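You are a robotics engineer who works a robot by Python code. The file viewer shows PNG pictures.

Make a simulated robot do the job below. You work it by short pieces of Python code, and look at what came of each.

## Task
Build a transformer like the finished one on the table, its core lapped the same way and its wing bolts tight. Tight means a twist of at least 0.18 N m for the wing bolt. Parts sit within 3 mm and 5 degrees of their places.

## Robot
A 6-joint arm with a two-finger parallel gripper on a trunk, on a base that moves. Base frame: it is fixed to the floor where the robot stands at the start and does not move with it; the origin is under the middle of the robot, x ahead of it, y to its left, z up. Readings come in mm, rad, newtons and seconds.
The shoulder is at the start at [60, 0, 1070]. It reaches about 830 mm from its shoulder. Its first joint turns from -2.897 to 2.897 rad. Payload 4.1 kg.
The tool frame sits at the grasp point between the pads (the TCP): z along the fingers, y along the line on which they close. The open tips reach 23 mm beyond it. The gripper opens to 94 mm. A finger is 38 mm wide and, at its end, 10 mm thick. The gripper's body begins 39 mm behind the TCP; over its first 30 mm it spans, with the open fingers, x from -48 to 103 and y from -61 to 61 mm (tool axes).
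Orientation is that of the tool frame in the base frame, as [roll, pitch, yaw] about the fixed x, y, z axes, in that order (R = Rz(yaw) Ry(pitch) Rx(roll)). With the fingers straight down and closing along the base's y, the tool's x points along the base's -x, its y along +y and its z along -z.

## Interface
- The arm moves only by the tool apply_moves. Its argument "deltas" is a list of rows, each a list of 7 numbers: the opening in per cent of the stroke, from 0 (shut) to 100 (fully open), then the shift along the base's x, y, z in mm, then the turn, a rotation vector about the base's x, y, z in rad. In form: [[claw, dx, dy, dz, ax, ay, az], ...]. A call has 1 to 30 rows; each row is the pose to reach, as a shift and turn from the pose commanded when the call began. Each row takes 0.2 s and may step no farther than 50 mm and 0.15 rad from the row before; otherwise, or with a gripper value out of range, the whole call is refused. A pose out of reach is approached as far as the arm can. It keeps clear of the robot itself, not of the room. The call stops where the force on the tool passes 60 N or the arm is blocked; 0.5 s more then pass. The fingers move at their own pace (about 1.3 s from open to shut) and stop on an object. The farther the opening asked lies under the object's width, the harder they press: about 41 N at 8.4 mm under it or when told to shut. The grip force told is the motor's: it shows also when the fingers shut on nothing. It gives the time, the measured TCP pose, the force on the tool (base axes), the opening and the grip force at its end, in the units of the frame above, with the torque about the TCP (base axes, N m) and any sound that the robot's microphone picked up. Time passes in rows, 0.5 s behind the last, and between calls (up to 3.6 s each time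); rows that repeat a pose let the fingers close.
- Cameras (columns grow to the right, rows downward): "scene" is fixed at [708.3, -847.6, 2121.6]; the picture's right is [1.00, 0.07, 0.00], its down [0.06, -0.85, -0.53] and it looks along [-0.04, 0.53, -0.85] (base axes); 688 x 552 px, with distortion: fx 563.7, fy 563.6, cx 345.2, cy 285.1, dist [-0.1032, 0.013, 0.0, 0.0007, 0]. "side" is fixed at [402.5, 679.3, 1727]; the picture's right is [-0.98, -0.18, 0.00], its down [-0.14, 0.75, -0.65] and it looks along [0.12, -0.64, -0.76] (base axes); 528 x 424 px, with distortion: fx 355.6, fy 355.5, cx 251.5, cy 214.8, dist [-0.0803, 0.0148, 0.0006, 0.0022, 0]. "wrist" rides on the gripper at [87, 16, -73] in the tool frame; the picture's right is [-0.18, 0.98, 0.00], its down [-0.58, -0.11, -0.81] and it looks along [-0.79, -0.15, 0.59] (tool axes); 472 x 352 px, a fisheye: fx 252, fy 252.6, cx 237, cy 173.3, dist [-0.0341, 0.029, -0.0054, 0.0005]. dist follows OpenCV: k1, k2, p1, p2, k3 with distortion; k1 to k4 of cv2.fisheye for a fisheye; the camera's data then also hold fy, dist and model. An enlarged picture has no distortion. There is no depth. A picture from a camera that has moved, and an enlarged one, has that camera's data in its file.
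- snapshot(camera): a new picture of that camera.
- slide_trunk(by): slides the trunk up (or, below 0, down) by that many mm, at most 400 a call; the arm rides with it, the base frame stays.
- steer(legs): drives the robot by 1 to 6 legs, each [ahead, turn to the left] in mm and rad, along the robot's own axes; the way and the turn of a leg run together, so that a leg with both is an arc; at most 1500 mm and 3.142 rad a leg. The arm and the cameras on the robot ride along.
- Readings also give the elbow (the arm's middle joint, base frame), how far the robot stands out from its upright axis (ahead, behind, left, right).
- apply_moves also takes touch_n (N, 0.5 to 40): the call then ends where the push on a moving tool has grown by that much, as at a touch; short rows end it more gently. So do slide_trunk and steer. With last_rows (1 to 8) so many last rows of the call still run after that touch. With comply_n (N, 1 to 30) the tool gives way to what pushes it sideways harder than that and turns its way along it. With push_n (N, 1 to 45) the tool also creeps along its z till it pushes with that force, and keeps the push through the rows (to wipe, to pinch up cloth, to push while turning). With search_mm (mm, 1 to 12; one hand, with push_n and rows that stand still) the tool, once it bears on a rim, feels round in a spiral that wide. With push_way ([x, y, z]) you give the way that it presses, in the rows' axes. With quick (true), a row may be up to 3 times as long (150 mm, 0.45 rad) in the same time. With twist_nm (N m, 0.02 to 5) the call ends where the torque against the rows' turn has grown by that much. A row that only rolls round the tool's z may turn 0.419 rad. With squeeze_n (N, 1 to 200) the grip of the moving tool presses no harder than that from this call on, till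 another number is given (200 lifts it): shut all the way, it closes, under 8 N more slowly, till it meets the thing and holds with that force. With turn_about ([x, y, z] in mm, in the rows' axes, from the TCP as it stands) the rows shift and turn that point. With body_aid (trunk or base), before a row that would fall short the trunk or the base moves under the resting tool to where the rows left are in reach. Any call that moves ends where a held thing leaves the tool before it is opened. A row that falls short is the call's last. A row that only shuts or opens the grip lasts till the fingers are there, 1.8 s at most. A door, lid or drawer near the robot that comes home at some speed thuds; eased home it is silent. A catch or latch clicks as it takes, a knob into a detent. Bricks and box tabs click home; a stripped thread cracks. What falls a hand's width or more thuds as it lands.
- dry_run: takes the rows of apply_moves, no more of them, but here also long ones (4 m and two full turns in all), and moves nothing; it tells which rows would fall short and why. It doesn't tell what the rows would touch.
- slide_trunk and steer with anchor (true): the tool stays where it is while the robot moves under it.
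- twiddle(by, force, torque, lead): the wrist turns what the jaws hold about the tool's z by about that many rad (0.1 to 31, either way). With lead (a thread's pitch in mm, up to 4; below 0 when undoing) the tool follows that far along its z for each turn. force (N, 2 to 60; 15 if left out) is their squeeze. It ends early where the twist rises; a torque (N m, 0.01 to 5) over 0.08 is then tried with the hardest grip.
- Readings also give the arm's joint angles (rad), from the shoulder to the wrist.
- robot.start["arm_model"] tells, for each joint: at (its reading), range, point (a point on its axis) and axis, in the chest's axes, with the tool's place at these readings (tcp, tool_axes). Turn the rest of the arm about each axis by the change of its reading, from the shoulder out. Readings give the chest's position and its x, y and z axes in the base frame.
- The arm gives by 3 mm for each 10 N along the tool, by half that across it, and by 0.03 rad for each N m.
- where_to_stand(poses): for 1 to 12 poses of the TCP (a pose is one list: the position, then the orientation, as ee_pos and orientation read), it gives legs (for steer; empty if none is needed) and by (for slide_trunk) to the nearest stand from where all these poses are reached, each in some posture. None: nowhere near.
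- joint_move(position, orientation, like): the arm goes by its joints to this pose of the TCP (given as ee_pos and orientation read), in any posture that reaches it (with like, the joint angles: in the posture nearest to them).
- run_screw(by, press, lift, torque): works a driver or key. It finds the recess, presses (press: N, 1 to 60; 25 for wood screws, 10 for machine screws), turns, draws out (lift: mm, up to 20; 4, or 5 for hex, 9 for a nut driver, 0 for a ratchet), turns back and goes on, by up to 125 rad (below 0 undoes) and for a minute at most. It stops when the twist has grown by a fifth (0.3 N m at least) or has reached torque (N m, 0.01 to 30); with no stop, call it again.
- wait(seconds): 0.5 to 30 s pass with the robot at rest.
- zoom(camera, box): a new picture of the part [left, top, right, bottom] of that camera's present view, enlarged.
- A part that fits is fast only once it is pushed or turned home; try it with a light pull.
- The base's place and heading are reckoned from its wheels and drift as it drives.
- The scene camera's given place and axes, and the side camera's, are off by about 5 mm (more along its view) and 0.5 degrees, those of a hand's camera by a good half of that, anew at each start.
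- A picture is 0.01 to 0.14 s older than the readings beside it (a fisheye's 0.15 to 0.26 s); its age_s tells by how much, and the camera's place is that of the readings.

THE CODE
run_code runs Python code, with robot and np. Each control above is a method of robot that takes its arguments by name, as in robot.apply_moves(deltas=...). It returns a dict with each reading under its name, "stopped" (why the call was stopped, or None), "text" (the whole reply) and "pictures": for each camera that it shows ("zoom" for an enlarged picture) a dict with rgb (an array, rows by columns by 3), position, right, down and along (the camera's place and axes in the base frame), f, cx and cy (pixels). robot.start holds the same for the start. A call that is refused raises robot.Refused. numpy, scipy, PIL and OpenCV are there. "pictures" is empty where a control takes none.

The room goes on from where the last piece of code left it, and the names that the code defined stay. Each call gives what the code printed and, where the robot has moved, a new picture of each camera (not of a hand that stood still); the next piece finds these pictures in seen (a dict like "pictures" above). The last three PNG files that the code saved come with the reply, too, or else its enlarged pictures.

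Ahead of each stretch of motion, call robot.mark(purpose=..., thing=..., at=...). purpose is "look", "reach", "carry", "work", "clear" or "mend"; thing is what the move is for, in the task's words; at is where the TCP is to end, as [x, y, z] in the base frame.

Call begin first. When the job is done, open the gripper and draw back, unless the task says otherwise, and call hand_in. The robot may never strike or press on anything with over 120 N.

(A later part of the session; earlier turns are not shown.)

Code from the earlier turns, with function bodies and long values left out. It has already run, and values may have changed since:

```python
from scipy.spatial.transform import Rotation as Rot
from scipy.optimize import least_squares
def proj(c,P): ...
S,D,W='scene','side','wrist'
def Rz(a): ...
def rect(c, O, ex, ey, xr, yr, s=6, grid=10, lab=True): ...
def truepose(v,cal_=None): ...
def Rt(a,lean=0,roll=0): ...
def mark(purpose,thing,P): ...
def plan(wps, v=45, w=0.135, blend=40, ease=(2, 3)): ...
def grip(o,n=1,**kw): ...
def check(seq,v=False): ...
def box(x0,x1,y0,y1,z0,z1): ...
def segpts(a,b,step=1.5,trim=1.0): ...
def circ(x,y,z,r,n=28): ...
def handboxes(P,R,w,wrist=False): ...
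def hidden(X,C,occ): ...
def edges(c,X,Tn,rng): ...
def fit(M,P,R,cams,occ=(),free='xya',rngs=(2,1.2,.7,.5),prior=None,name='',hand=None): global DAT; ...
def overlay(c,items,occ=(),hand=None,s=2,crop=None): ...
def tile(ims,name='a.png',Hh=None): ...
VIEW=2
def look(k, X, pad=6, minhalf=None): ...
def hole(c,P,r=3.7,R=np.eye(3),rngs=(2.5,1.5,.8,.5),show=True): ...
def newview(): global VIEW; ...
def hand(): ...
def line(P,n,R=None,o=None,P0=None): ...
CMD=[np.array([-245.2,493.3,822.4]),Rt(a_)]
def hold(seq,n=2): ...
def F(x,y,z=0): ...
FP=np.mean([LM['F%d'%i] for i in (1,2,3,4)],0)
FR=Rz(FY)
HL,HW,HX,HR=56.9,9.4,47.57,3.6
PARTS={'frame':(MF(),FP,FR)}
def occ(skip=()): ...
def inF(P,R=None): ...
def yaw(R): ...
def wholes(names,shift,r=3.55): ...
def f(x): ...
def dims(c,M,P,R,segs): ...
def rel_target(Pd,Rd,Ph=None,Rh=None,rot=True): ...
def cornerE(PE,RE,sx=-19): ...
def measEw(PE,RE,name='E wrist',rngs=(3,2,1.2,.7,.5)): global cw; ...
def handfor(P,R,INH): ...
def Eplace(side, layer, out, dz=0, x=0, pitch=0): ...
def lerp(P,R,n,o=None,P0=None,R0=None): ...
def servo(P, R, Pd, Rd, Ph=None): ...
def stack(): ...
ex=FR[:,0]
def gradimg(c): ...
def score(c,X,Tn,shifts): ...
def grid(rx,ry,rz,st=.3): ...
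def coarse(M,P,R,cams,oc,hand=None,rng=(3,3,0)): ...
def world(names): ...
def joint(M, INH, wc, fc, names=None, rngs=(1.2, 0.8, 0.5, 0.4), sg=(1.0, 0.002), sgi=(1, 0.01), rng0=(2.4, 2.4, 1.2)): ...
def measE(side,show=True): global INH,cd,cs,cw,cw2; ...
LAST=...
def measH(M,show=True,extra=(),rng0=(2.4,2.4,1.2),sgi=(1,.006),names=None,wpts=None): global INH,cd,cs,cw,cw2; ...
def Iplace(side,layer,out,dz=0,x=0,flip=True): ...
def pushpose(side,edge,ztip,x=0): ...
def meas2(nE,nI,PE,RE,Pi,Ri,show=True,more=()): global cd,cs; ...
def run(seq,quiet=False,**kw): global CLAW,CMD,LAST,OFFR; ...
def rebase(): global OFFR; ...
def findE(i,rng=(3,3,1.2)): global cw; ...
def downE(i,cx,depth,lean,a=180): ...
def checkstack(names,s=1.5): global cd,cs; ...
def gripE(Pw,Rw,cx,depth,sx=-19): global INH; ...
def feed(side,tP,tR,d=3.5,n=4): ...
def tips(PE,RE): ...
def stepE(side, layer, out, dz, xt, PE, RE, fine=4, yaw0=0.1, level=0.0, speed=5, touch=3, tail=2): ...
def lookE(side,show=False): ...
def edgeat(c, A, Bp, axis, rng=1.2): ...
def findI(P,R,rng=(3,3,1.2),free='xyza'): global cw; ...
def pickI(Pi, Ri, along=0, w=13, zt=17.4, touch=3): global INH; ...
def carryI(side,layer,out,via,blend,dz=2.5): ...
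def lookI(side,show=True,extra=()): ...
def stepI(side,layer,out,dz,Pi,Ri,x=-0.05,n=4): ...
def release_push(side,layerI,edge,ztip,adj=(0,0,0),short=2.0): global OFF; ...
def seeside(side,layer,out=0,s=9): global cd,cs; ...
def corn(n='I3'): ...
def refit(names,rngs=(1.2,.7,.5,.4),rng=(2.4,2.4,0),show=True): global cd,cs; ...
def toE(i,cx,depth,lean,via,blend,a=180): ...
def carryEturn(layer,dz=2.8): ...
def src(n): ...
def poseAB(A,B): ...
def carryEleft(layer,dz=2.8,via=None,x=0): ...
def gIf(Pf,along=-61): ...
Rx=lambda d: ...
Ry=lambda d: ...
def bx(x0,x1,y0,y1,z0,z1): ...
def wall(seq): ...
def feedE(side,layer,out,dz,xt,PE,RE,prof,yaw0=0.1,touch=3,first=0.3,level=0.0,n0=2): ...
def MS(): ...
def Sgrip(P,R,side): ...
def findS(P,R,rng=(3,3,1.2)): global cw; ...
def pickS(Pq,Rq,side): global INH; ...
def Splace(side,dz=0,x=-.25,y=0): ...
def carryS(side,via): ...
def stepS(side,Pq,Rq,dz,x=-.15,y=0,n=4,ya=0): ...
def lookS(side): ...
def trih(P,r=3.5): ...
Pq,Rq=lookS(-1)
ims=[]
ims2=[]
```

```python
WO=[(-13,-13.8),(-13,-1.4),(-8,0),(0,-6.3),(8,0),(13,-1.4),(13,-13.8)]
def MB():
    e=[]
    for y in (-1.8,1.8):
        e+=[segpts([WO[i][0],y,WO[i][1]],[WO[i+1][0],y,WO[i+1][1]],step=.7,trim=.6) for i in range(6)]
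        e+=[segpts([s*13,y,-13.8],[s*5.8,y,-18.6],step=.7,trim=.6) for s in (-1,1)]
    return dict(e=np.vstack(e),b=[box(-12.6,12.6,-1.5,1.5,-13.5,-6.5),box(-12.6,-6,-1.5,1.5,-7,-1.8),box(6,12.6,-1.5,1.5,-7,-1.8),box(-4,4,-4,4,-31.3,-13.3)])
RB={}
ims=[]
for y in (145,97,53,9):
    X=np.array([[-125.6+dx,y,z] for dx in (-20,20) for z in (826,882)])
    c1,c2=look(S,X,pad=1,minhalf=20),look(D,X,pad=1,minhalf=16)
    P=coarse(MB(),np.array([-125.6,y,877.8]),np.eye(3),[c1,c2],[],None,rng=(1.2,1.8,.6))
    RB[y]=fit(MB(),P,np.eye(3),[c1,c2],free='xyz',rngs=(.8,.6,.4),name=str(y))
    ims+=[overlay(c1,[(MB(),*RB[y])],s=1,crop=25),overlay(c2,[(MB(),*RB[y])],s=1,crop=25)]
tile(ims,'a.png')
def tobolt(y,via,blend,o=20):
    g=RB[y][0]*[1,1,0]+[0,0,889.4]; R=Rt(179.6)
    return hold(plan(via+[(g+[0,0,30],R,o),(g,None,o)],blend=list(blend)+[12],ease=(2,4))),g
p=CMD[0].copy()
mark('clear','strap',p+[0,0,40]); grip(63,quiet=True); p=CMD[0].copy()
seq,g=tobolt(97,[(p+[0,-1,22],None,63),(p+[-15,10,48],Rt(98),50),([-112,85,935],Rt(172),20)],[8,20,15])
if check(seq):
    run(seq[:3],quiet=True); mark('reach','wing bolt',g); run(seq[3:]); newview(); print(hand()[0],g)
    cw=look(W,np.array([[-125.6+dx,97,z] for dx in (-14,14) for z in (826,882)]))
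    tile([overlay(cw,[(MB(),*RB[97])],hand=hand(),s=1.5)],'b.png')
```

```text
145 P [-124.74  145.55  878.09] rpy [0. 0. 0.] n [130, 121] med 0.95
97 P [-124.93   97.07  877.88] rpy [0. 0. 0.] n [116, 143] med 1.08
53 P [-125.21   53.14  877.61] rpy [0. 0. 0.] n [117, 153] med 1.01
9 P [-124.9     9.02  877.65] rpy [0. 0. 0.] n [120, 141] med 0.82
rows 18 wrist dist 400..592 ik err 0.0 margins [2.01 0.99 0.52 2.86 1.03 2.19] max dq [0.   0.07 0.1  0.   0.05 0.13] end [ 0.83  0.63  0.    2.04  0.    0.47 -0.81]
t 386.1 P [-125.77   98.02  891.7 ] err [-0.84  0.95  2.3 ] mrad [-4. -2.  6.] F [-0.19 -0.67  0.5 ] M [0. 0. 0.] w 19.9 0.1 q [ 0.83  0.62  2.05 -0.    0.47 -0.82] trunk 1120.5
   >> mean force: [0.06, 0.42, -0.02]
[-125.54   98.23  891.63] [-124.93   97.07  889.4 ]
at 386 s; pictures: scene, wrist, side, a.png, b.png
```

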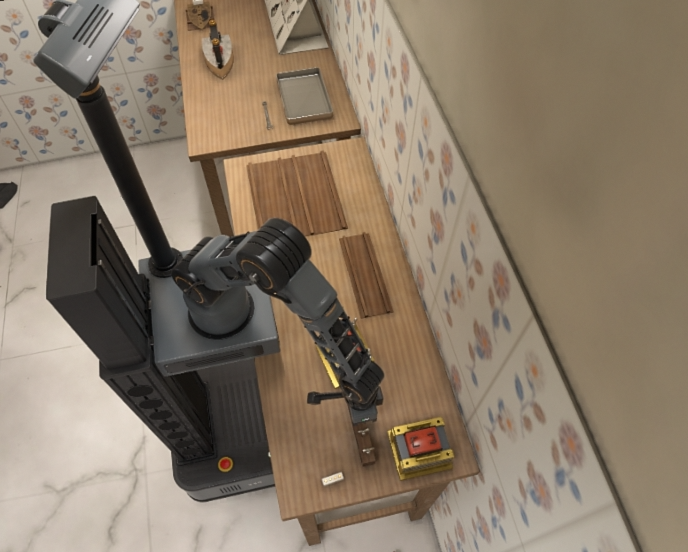

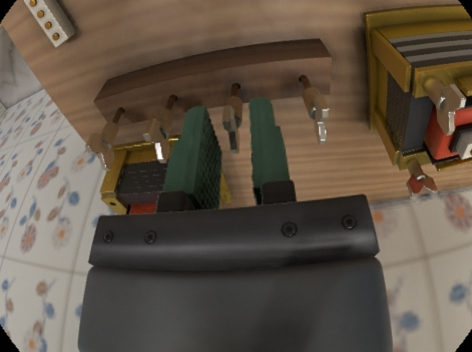

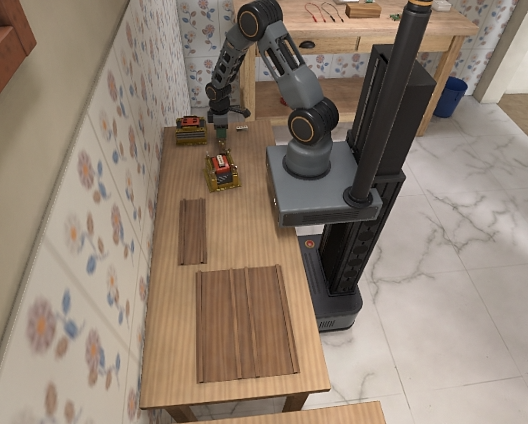

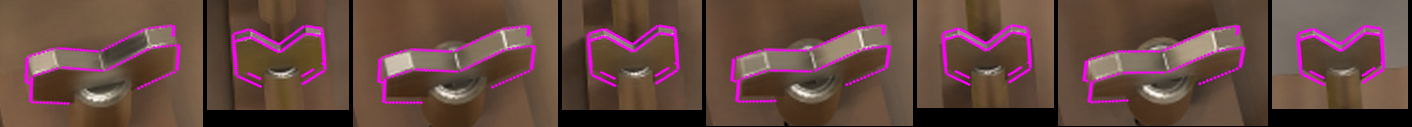

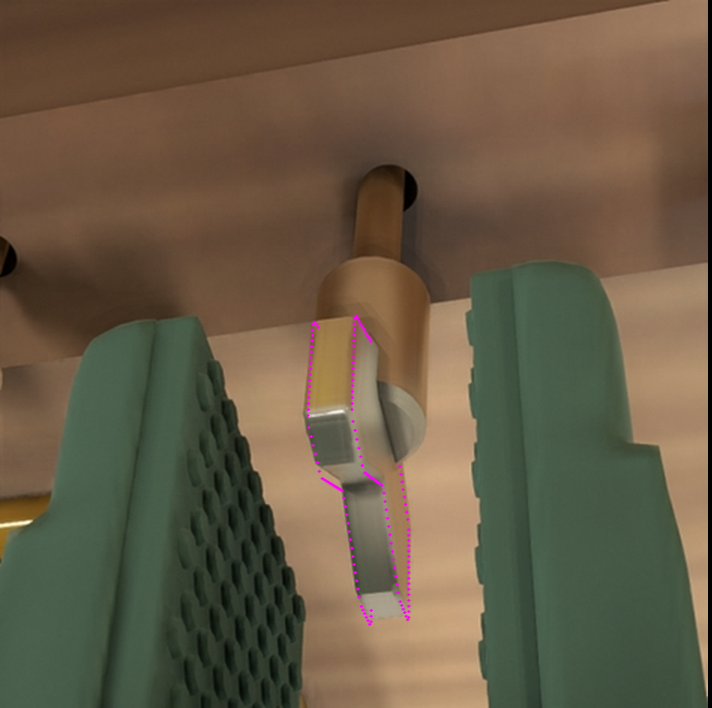

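```python
def findB(P,R,rng=(1.8,1.8,1.8),free='xyza'):
    global cw
    cw=look(W,np.array([P+[dx,dy,dz] for dx,dy in ((-14,0),(14,0),(0,14),(0,-14)) for dz in (-45,3)]))
    P=coarse(MB(),P,R,[cw],[],hand(),rng=rng); return fit(MB(),P,R,[cw],free=free,rngs=(.8,.5,.3),hand=hand(),name='bolt wrist',prior=np.array([1,1,1,.5,.5,2]))
Pb,Rb=findB(*RB[97]); Ph,Rh=truepose(VIEW); print('in hand',(Pb-Ph)@Rh)
tile([overlay(cw,[(MB(),Pb,Rb)],hand=hand(),s=1.5)],'b.png')
refit(['S1','S2'],rng=(1,1,0))
for n in ('S1','S2'):
    M,P,R=PARTS[n]; print(n,[inF(trih(P+R@[x,0,0])) for x in (-HX,HX)])
```

```text
bolt wrist P [-125.4    97.04  877.16] rpy [0.   0.   0.78] n [137] med 0.86
in hand [-0.1  -1.15 14.47]
S1 P [  2.47  39.67 862.45] rpy [ 0.    0.   -0.49] n [180, 193] med 0.57
   in frame [ 0.33 39.14 39.3 ] [0.   0.   0.34]
S2 P [  1.13 -37.34 862.95] rpy [ 0.    0.   -0.82] n [230, 130] med 0.7
   in frame [  0.1  -37.88  39.8 ] [0.   0.   0.01]
S1 [array([-47.4 ,  38.82,  39.81]), array([47.77, 39.32, 39.98])]
S2 [array([-47.52, -37.95,  39.75]), array([ 47.63, -37.93,  39.95])]
at 386 s; pictures: b.png, a.png
```

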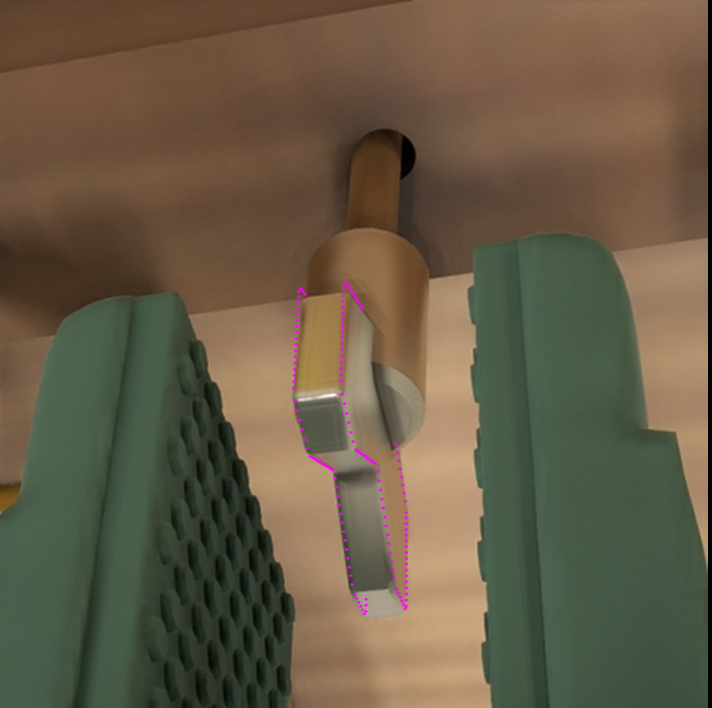

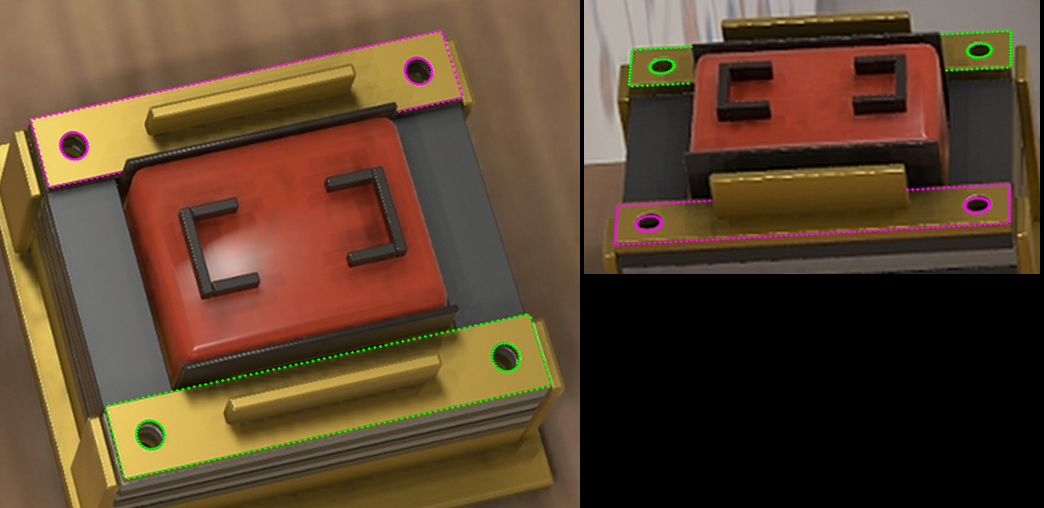

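```python
for n,(a,b) in {'S1':((-47.4,38.82),(47.77,39.32)),'S2':((-47.52,-37.95),(47.63,-37.93))}.items():
    PARTS[n]=(MS(),F((a[0]+b[0])/2,(a[1]+b[1])/2,39.85),FR@Rz(np.degrees((b[1]-a[1])/95.1)))
run(line(CMD[0]+[0,-.5,-2.8],2,o=14),quiet=True); grip(0); print(LAST['width'])
p=CMD[0].copy(); OFF=np.array([.8,.7,.7]); t=F(47.75,39.0,39.85+5+89.4)-OFF; R=Rt(179)
seq=hold(plan([(p+[0,0,48],None,None),([15,88,966],R,None),(t+[0,3,10],None,None),(t,None,None)],v=40,blend=[12,25,5],ease=(3,4)))
if 2<LAST['width']<6 and check(seq):
    mark('carry','wing bolt',t-[0,0,44]); run(seq); newview()
    Ph,Rh=truepose(VIEW); X=np.array([Ph+[dx,dy,dz] for dx in (-16,16) for dy in (-10,10) for dz in (-100,-22)])
    cs,cd=look(S,X,pad=1,minhalf=20),look(D,X,pad=1,minhalf=16); cw=look(W,X); tile([cs['rgb'],cd['rgb'],cw['rgb']],'b.png')
```

```text
t 387.6 P [-125.03   96.98  888.5 ] err [-0.1  0.4  1.9] mrad [-4. -3.  4.] F [0.58 0.56 4.3 ] M [0.02 0.   0.02] w 2.5 41.1 q [ 0.84  0.63  2.04  0.    0.46 -0.82] trunk 1120.5
   >> mean force: [-0.1, 0.11, 2.24]
2.5
rows 12 wrist dist 400..567 ik err 0.0 margins [2.03 1.17 0.52 2.86 1.01 2.19] max dq [0.06 0.08 0.15 0.   0.08 0.06] end [ 0.68  0.89  0.    1.26  0.    0.99 -0.65]
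t 390.1 P [ 47.2   38.71 956.7 ] err [-1.89  0.56 -0.  ] mrad [-5.  2.  4.] F [ 0.7 -0.1  0.3] M [ 0.02  0.04 -0.03] w 2.5 40.9 q [ 0.68  0.89  1.27 -0.01  0.99 -0.65] trunk 1120.5
   >> mean force: [0.33, 0.03, 0.02]
at 390 s; pictures: scene, wrist, side, b.png
```

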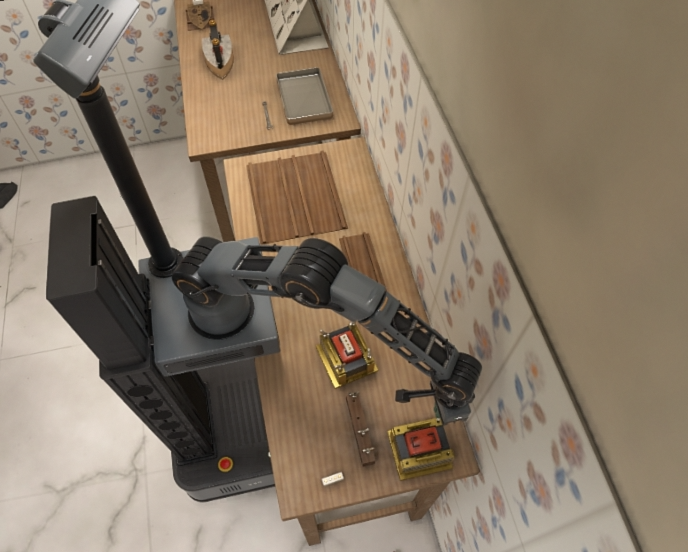

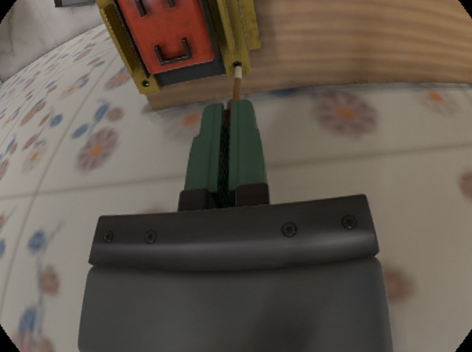

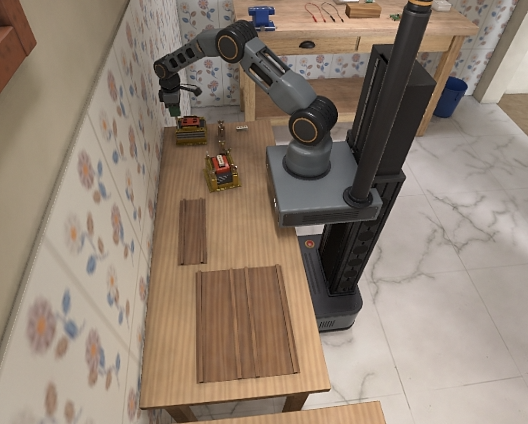

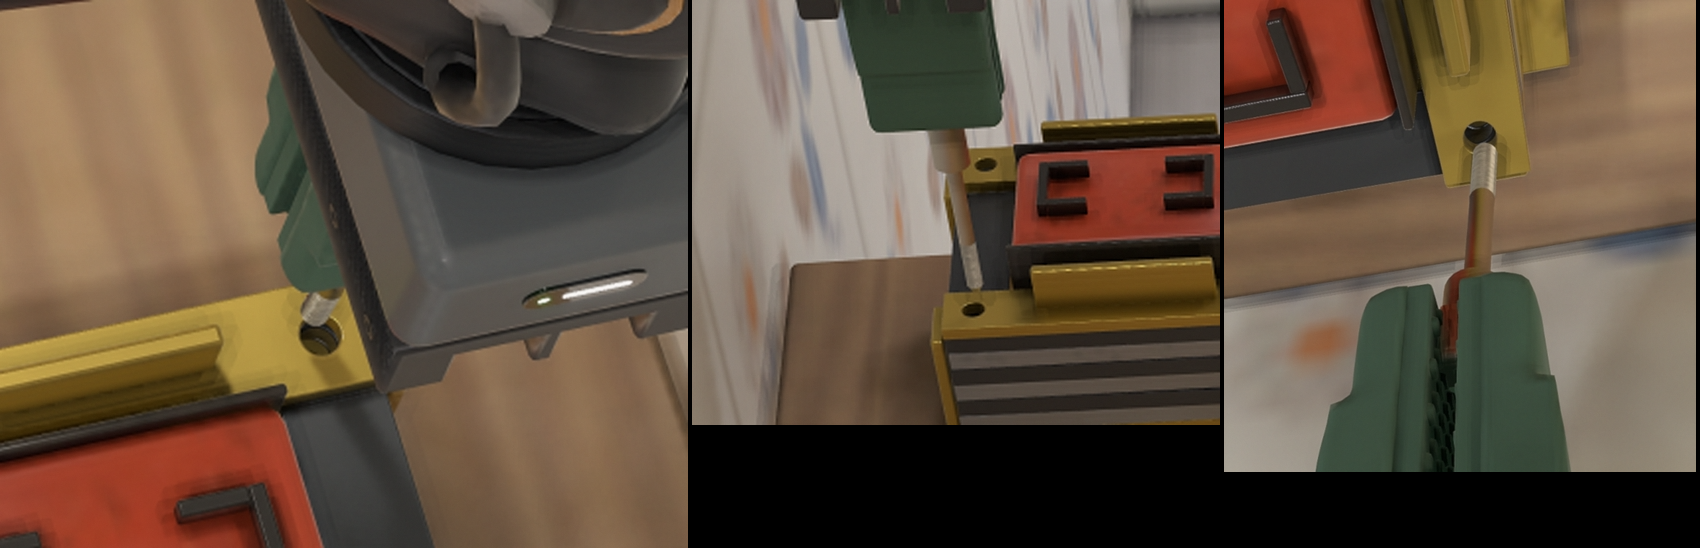

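```python
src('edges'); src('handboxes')
def shankpts(c,A,u,parts):
    X=[]
    for s0,s1,r in parts:
        for s in np.arange(s0,s1,.6):
            p=A+u*s; n=np.cross(u,p-c['position']); n/=np.linalg.norm(n); X+=[np.r_[p+n*r,s,r],np.r_[p-n*r,s,-r]]
    return np.array(X)
def boltaxis(H,tip,u=np.array([0,0,1.]),parts=((1.5,44,2.45),(48,60,5.45)),show=True,usehole=True,rngs=(1.2,.8,.5,.4),srch=5,sgt=.03):
    # axis of the held bolt: a point at the tip's height, and its direction; H is the strap's hole
    global cs,cd,cw
    X=np.array([H+[dx,dy,dz] for dx in (-12,12) for dy in (-10,10) for dz in (0,tip[2]-H[2]+66)])
    cs,cd,cw=look(S,X,pad=1,minhalf=20),look(D,X,pad=1,minhalf=16),look(W,X); cams=[cs,cd,cw]
    if usehole:
        d=H-hole(cw,H,r=3.6,rngs=(2.5,1.5,.8,.5),show=False); cw['position']=cw['position']+d; print('wrist shift',d)
    def vis(c,Q): return ~hidden(Q,c['position'],occ()+handboxes(*hand(),wrist=c['k']==W))
    G=grid(srch,srch,0); sc=0
    for c in cams:
        Q=shankpts(c,tip,u,[(1.5,20,2.45)]); v=vis(c,Q[:,:3])
        if v.sum()>3: sc=sc+score(c,Q[v,:3],np.tile(u,(v.sum(),1)),G)
    tip=tip+G[np.argmax(sc)]
    if tip[2]-H[2]>-5:
        u=hand()[0]+hand()[1][:,2]*17-tip; u/=np.linalg.norm(u)
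    for rng in rngs:
        dat=[]
        for c in cams:
            Q=shankpts(c,tip,u,parts); v=vis(c,Q[:,:3]); Q=Q[v]
            if len(Q)<4: continue
            q,n,s_,ok,b=edges(c,Q[:,:3],np.tile(u,(len(Q),1)),rng); dat.append((c,Q[ok],q[ok],n[ok],s_[ok]))
        def f(x):
            r=[((proj(c,Q[:,:3]+np.c_[x[0]+x[2]*Q[:,3],x[1]+x[3]*Q[:,3],0*Q[:,3]])-q)*n).sum(1)/np.maximum(s_*.15,.5) for c,Q,q,n,s_ in dat]
            return np.concatenate(r+[x[2:]/sgt])
        s=least_squares(f,np.zeros(4),loss='cauchy',f_scale=max(1,rng*1.5),x_scale=[1,1,.02,.02]); tip=tip+[s.x[0],s.x[1],0]; u=u+[s.x[2],s.x[3],0]; u/=np.linalg.norm(u)
    print('tip',inF(tip),'minus hole',(tip-H)@FR,'tilt mrad',np.round(u[:2]@FR[:2,:2]*1000),'n',[len(d[1]) for d in dat],'med',np.round(np.median(np.abs(s.fun)),2))
    if show:
        ims=[]
        for c in cams:
            Q=shankpts(c,tip,u,parts)[::3]; Q=Q[vis(c,Q[:,:3])]; e=np.vstack([np.c_[Q[:,:3]-tip,0*Q[:,:3]],circ(0,0,0,2.45,16),np.c_[circ(0,0,0,3.6,24)[:,:3]+H-tip,np.zeros((24,3))]])
            ims.append(overlay(c,[(dict(e=e,b=[]),tip,np.eye(3))],s=2.2 if c['k']!=S else 1.5,crop=45))
        tile(ims,'b.png')
    return tip,u
H=F(47.77,39.32,39.9)
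tip,u=boltaxis(H,H+[-3,0,5]); print('hand',inF(hand()[0]))
```

```text
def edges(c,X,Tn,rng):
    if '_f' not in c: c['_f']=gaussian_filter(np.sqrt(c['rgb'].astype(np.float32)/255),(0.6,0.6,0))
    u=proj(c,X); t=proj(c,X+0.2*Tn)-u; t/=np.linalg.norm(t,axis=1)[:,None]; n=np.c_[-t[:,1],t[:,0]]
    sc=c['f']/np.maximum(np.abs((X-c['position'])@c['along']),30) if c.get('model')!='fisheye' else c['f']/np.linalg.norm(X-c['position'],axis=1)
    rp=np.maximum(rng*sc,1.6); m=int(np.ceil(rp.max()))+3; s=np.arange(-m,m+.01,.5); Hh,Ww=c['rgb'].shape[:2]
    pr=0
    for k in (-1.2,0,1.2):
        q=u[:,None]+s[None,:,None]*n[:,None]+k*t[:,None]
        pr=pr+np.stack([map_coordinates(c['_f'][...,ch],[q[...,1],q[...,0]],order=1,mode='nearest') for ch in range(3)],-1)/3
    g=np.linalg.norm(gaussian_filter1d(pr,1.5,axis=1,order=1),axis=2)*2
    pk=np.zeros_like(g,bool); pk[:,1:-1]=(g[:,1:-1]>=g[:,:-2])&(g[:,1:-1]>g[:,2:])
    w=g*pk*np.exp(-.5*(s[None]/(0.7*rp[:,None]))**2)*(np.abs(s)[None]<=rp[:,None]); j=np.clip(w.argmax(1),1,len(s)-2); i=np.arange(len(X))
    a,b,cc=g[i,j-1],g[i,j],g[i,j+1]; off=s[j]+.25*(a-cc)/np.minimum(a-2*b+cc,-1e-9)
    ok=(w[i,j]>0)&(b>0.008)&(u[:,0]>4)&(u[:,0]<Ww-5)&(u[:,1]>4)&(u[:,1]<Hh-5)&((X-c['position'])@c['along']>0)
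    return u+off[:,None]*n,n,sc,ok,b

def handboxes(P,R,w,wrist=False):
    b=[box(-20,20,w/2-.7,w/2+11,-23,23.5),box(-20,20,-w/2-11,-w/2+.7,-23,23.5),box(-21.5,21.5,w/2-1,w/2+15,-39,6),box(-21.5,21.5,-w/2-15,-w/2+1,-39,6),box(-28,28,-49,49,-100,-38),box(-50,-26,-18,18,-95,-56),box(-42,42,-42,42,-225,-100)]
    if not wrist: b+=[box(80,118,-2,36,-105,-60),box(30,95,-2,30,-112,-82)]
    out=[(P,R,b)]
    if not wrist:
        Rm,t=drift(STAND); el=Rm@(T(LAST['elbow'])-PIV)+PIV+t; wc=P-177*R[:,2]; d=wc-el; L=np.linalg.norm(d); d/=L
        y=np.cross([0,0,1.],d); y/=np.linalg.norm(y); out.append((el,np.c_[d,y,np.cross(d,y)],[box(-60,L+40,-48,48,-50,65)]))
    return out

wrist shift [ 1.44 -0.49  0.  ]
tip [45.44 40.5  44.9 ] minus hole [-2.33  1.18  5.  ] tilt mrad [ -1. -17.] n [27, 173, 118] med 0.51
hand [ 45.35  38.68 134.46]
at 390 s; pictures: b.png
```

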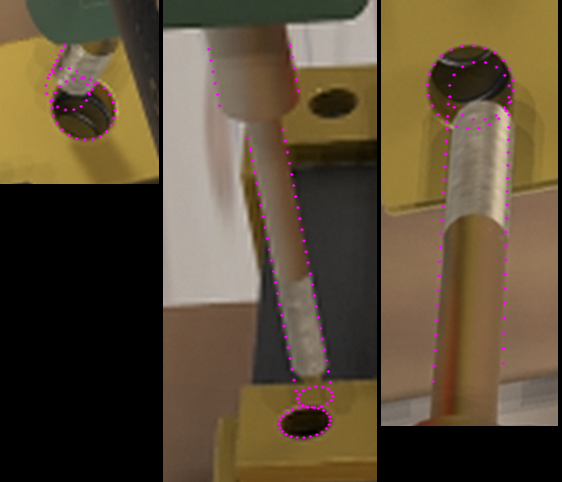

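```python
def movetip(tip,u,tgt,lev=0.6,n=4,touch=2.5):
    v=np.cross(u,[0,0,1.])*lev; dR=Rot.from_rotvec(v).as_matrix()
    tP,tR=servo(tip,np.eye(3),tgt,dR); d=tP-CMD[0]; print('move',d@FR)
    m=CMD[0]+d*[1,1,.45]
    r=run(hold(lerp(m,tR,2)+lerp(tP,tR,n-2,P0=m,R0=tR)),touch_n=touch); newview(); return r
tip0=tip+u*5.1
r=movetip(tip0,u,F(47.55,38.75,42.2))
tip,u=boltaxis(H,F(47.55,38.75,42.2),srch=2); print('hand',inF(hand()[0]))
```

```text
move [ 2.15 -0.79 -7.79]
t 391.5 P [ 50.5   36.41 950.  ] err [-0.73 -0.91  1.08] mrad [-2.  4.  6.] F [ 0.18  0.26 -0.5 ] M [ 0.01 -0.01  0.01] w 2.5 41.5 q [ 0.68  0.9   1.26 -0.01  0.97 -0.65] trunk 1120.5
   >> mean force: [0.13, -0.21, -0.25]
wrist shift [0.95 0.09 0.  ]
tip [47.92 39.39 42.2 ] minus hole [0.15 0.07 2.3 ] tilt mrad [  3. -23.] n [16, 157, 109] med 0.48
hand [ 48.98  37.18 127.01]
at 392 s; pictures: scene, wrist, side, b.png
```

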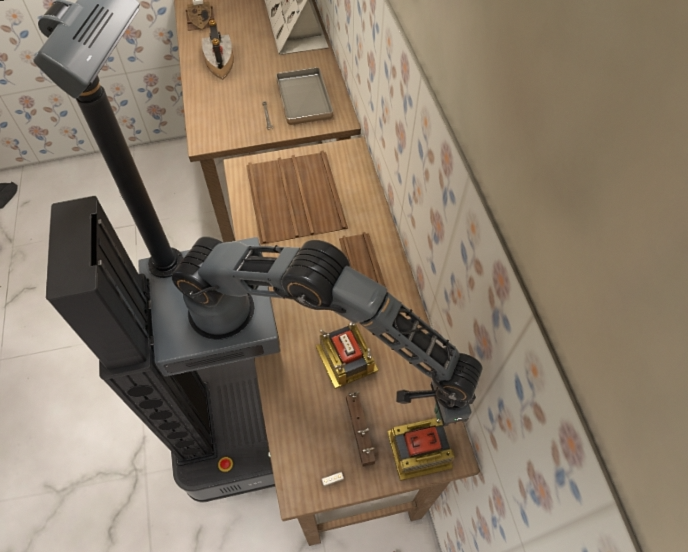

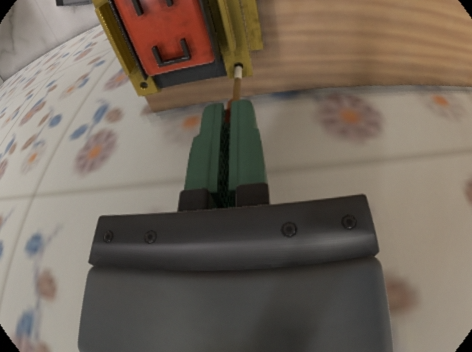

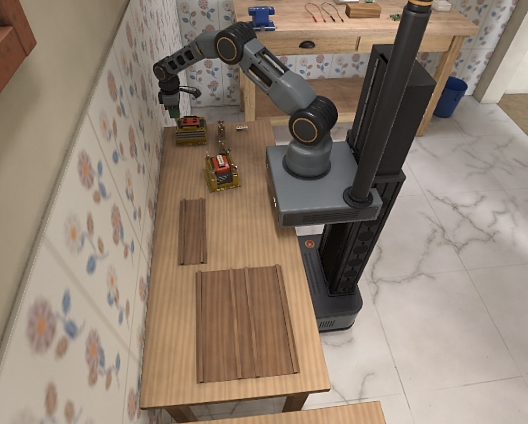

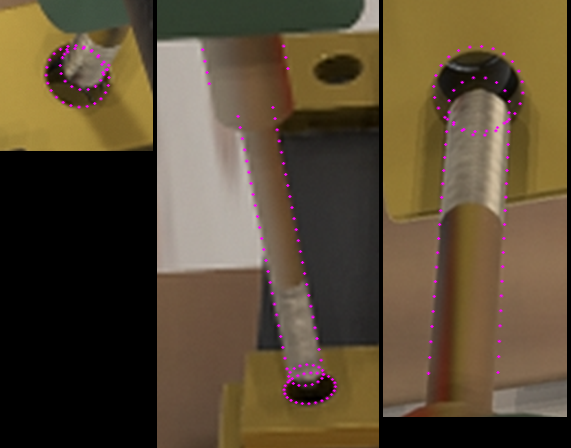

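```python
dR=Rot.from_rotvec(np.cross(u,[0,0,1.])*.9).as_matrix()
tP,tR=servo(tip,np.eye(3),F(47.55,38.75,41.5),dR); print((tP-CMD[0])@FR)
e=tP+FR@[-.05,-.25,-13]
r=run(hold(lerp(tP,tR,2)+lerp(tP+[0,0,-7],tR,4,P0=tP,R0=tR)+lerp(e,tR,2,P0=tP+[0,0,-7],R0=tR)),touch_n=3); newview()
tip,u=boltaxis(H,F(47.5,38.5,28.5),parts=((13,44,2.45),(48,60,5.45)),srch=1,usehole=False); print('hand',inF(hand()[0]))
```

```text
[-0.56  1.12 -0.67]
t 393.7 P [ 49.92  38.04 936.6 ] err [-0.71 -0.17  1.35] mrad [-0.  1.  4.] F [ 0.36 -0.21  0.  ] M [-0.01  0.    0.01] w 2.5 41.0 q [ 0.67  0.92  1.28 -0.03  0.93 -0.63] trunk 1120.5
   >> mean force: [0.14, 0.19, -0.22]
tip [48.22 38.66 28.5 ] minus hole [  0.45  -0.66 -11.4 ] tilt mrad [ -3. -10.] n [117, 70] med 0.49
hand [ 47.69  38.48 113.82]
at 394 s; pictures: scene, wrist, side, b.png
```

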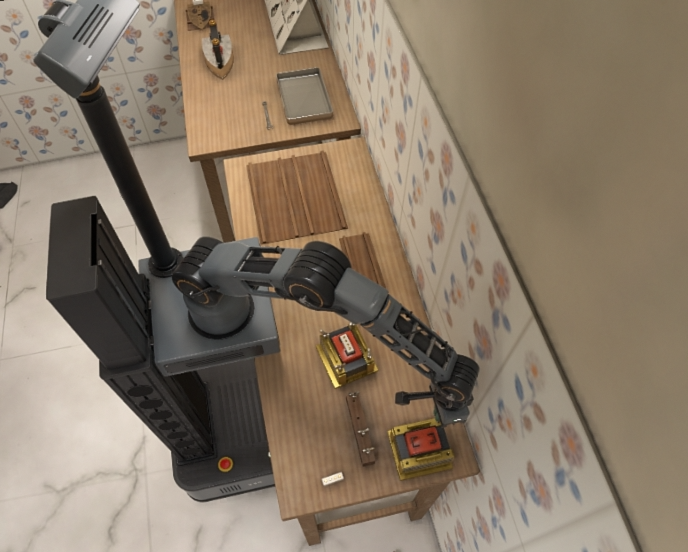

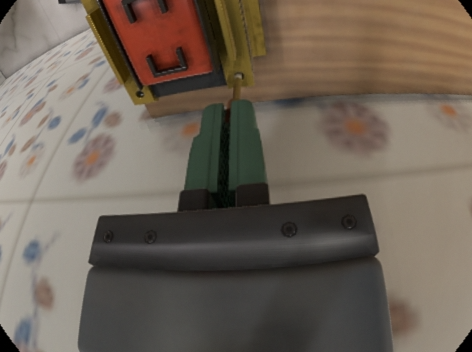

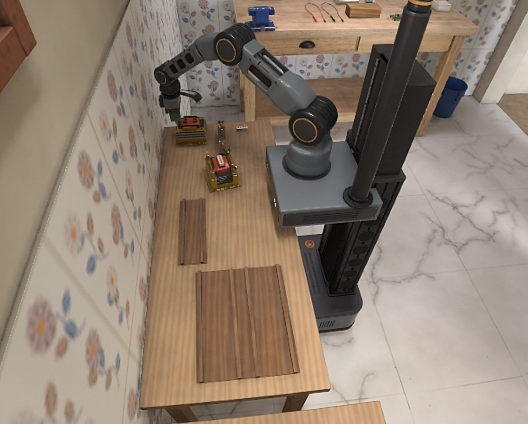

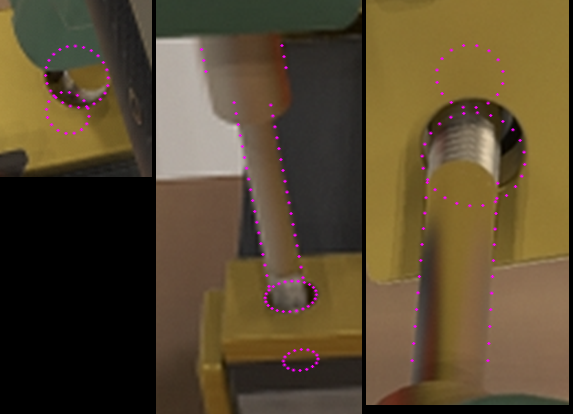

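```python
p=CMD[0].copy(); a=p+FR@[-.5,-.15,-25.5]
r=run(line(a,7)+line(a+[0,0,-6],6,P0=a),touch_n=3); newview(); print('hand',inF(hand()[0]))
X=np.array([H+[dx,dy,dz] for dx in (-20,20) for dy in (-12,12) for dz in (0,40)])
cs,cd,cw=look(S,X,pad=1,minhalf=20),look(D,X,pad=1,minhalf=16),look(W,X)
tile([rect(cd,F(47.57,38.3,0),ex,[0,0,1],(-24,24),(30,80),s=9,grid=2),cs['rgb'],cw['rgb']],'b.png')
```

```text
t 396.5 P [ 47.95  38.8  908.5 ] err [-2.17  0.74  0.8 ] mrad [1. 1. 5.] F [-2.33  1.29  0.8 ] M [-0.    0.02  0.  ] w 2.5 41.0 q [ 0.67  0.97  1.28 -0.03  0.87 -0.63] trunk 1120.5
   >> stopped in row 12: the force on the tool changed by as much as was asked; the commanded pose now lies on the row's line, as far along as the tool got
STOPPED, cmd [ 50.12  38.06 907.7 ]
hand [46.33 38.51 85.04]
at 397 s; pictures: scene, wrist, side, b.png
```

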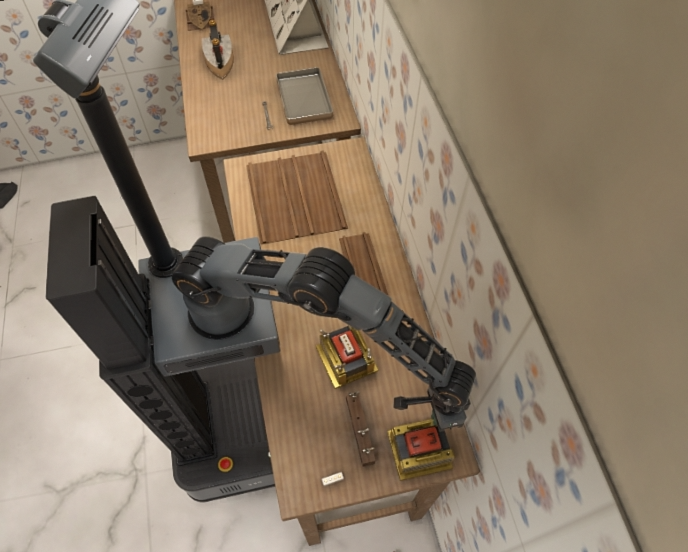

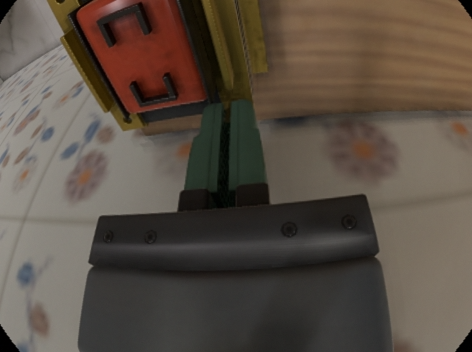

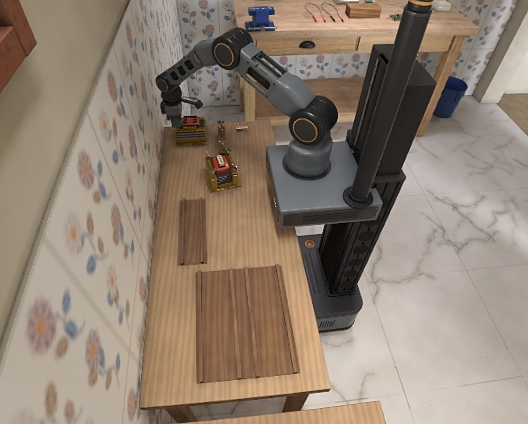

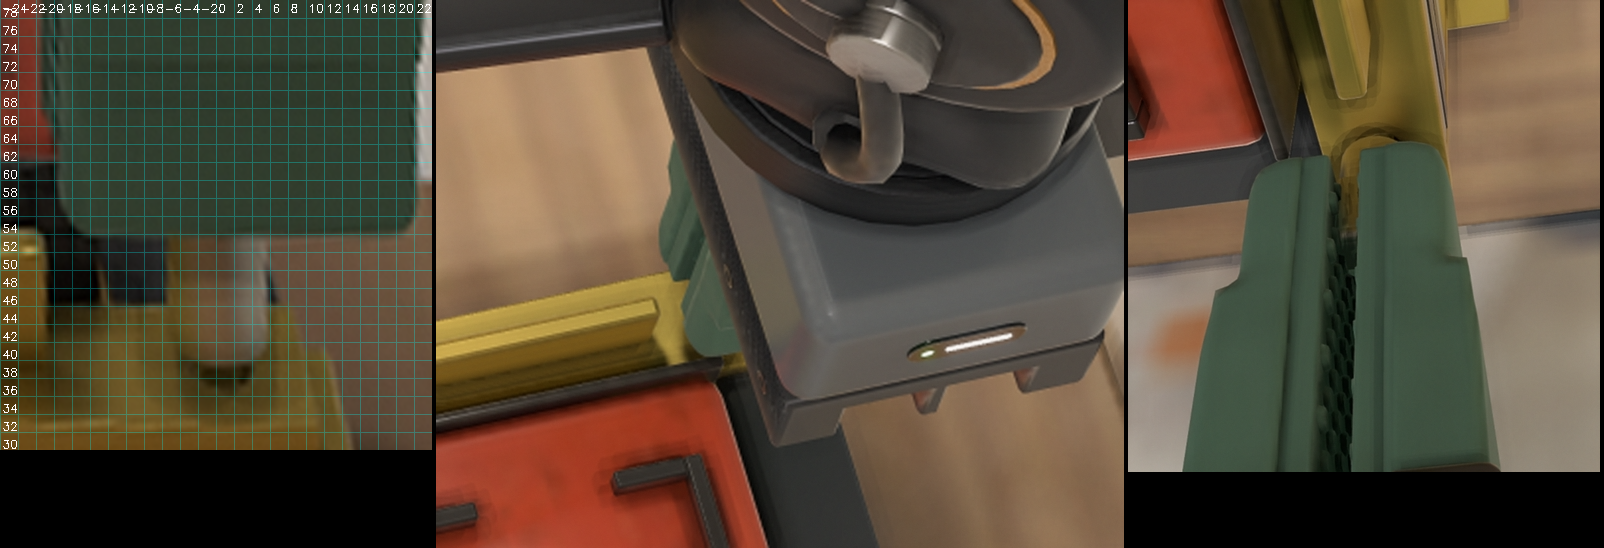

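```python
p=CMD[0].copy(); R0_=CMD[1].copy(); mark('work','wing bolt',F(47.57,38.3,83))
seq=[(p+np.array([-.35,.2,-.9])*min(1,(i+1)/2)+[0,0,-.3*(i+1)/11],Rz(-90*(i+1)/11)@R0_,0) for i in range(11)]
print(wall(seq))
r=run(hold(seq),twist_nm=0.15); newview(); print('hand',inF(hand()[0])); print(r['text'][-500:])
def seebolt(H,name='b.png'):
    global cs,cd,cw
    X=np.array([H+[dx,dy,dz] for dx in (-20,20) for dy in (-12,12) for dz in (0,40)])
    cs,cd,cw=look(S,X,pad=1,minhalf=20),look(D,X,pad=1,minhalf=16),look(W,X)
    tile([rect(cd,H*[1,1,0]+[0,0,FP[2]],ex,[0,0,1],(-24,24),(30,80),s=9,grid=2),cs['rgb'],cw['rgb']],name)
HB={(sx,sy):F(sx*47.57,sy*38.3,39.9) for sx in (-1,1) for sy in (-1,1)}
seebolt(HB[1,1])
```

```text
107.32419998007316
t 399.2 P [ 48.68  36.62 907.7 ] err [-1.09 -1.64  1.2 ] mrad [-1.  9. -3.] F [-3.34 -2.58  2.8 ] M [0.02 0.05 0.03] w 2.5 41.0 q [ 0.67  1.    1.22 -0.03  0.95  0.95] trunk 1120.5
   >> mean force: [-2.5, -3.21, 2.87]
hand [46.61 37.32 84.94]
]
mean force: [-2.5, -3.21, 2.87]
torque: [0.01, 0.05, 0.03]
width: 2.5
grasp_force: 41.0
joint angles: [0.672, 0.998, 0.0, 1.22, -0.033, 0.951, 0.948]
elbow: [641.1, -318.5, 1257.2]
joints allow a turn about the tool's z of: [1.92, -3.84]
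trunk travel left (down, up): [-550.0, 40.0]
robot x, y, heading: [321.3, -227.1, 0.289]
stands out: [564.0, 261.0, 270.0, 411.0]
chest position: [320.7, -227.3, 1120.5]
chest axes: [[0.9587, 0.2845, 0.0004], [-0.2845, 0.9587, 0.0002], [-0.0004, -0.0003, 1.0]]
at 399 s; pictures: scene, wrist, side, b.png
```

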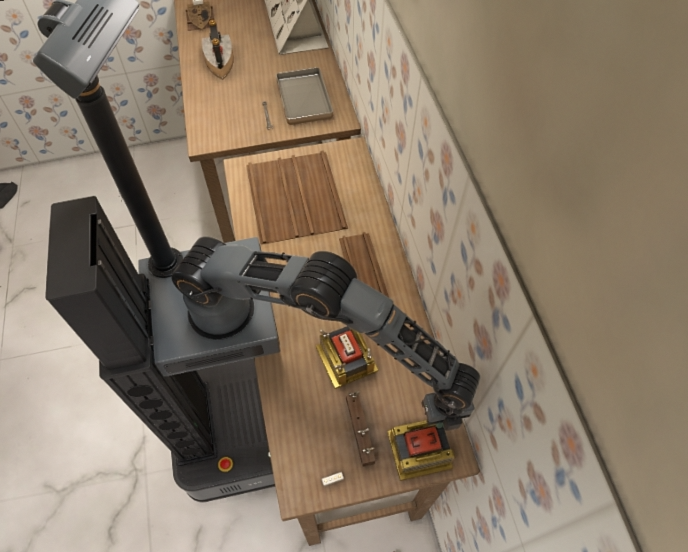

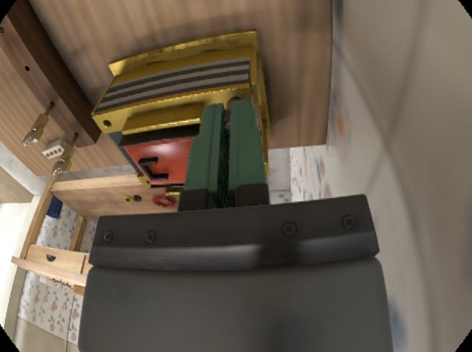

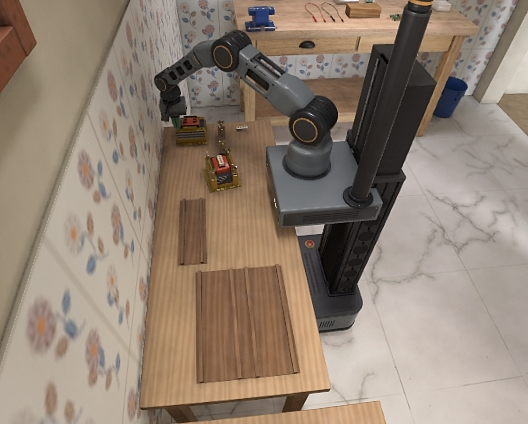

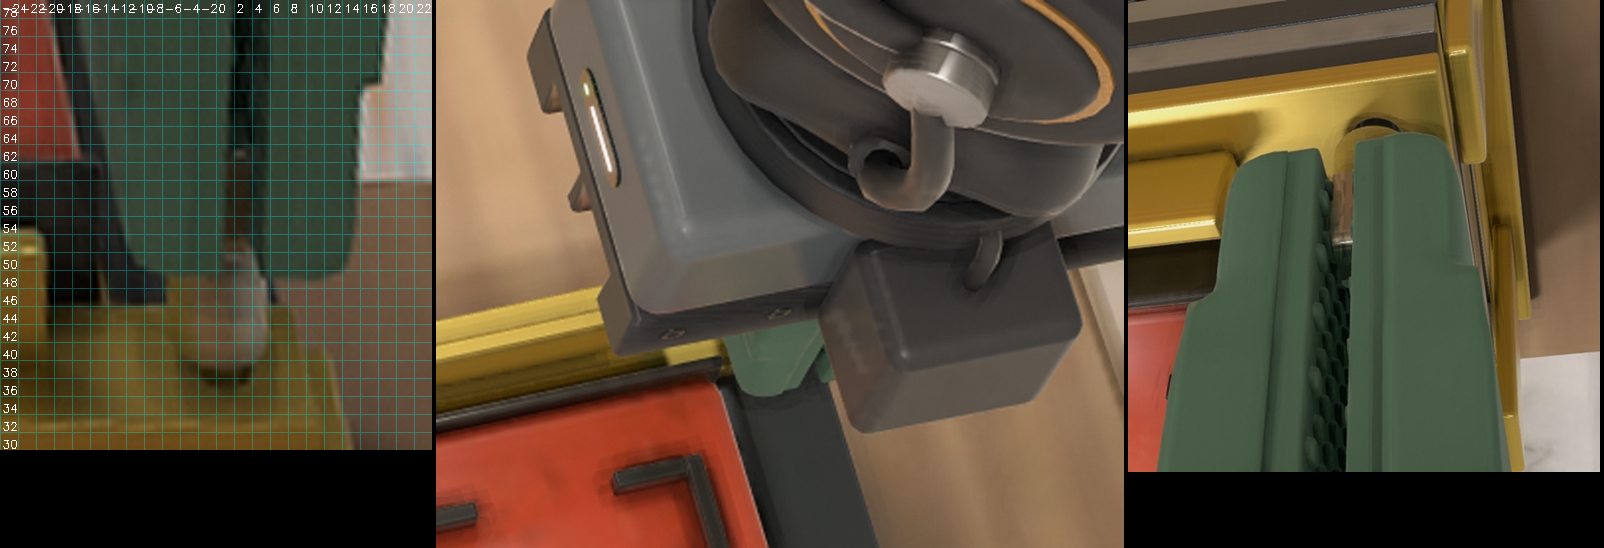

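```python
def rolls(P,a0,a1,n,o,dz=0): return [(P+[0,0,dz*(i+1)/n],Rt(a0+(a1-a0)*(i+1)/n),o if np.ndim(o)==0 else o[i]) for i in range(n)]
grip(34,quiet=True)
C=np.array([48.9,37.6,CMD[0][2]+1.5]); 
seq=[(C,Rt(89),34)]+rolls(C,89,269,8,34)
print(wall(seq),check(seq))
r=run(hold(seq,1)); newview()
Ph,Rh=truepose(VIEW); Pb,Rb=findB(F(47.4,38.1,75.0),Rz(89)); print('in hand',(Pb-Ph)@Rh,'frame',inF(Pb),'hand',inF(Ph))
tile([overlay(cw,[(MB(),Pb,Rb)],hand=hand(),s=1.3)],'a.png'); seebolt(HB[1,1])
```

```text
rows 9 wrist dist 568..568 ik err 0.0 margins [2.18 1.08 1.22 2.86 1.1  0.78] max dq [0.01 0.02 0.03 0.03 0.04 0.39] end [ 0.68  0.98  0.    1.25  0.    0.91 -2.22]
103.6851084314676 True
t 403.1 P [ 48.9   37.39 907.6 ] err [ 0.   -0.21 -0.4 ] mrad [-1.  2.  6.] F [-1.15  0.33  0.  ] M [ 0.01 -0.01 -0.01] w 33.6 0.1 q [ 0.68  0.98  1.26 -0.    0.91 -2.23] trunk 1120.5
bolt wrist P [ 47.16  37.39 897.33] rpy [ 0.    0.   90.21] n [136] med 0.52
in hand [ 0.45  1.33 10.46] frame [45.05 37.51 74.18] hand [46.4  37.97 84.64]
at 403 s; pictures: scene, wrist, side, a.png, b.png
```

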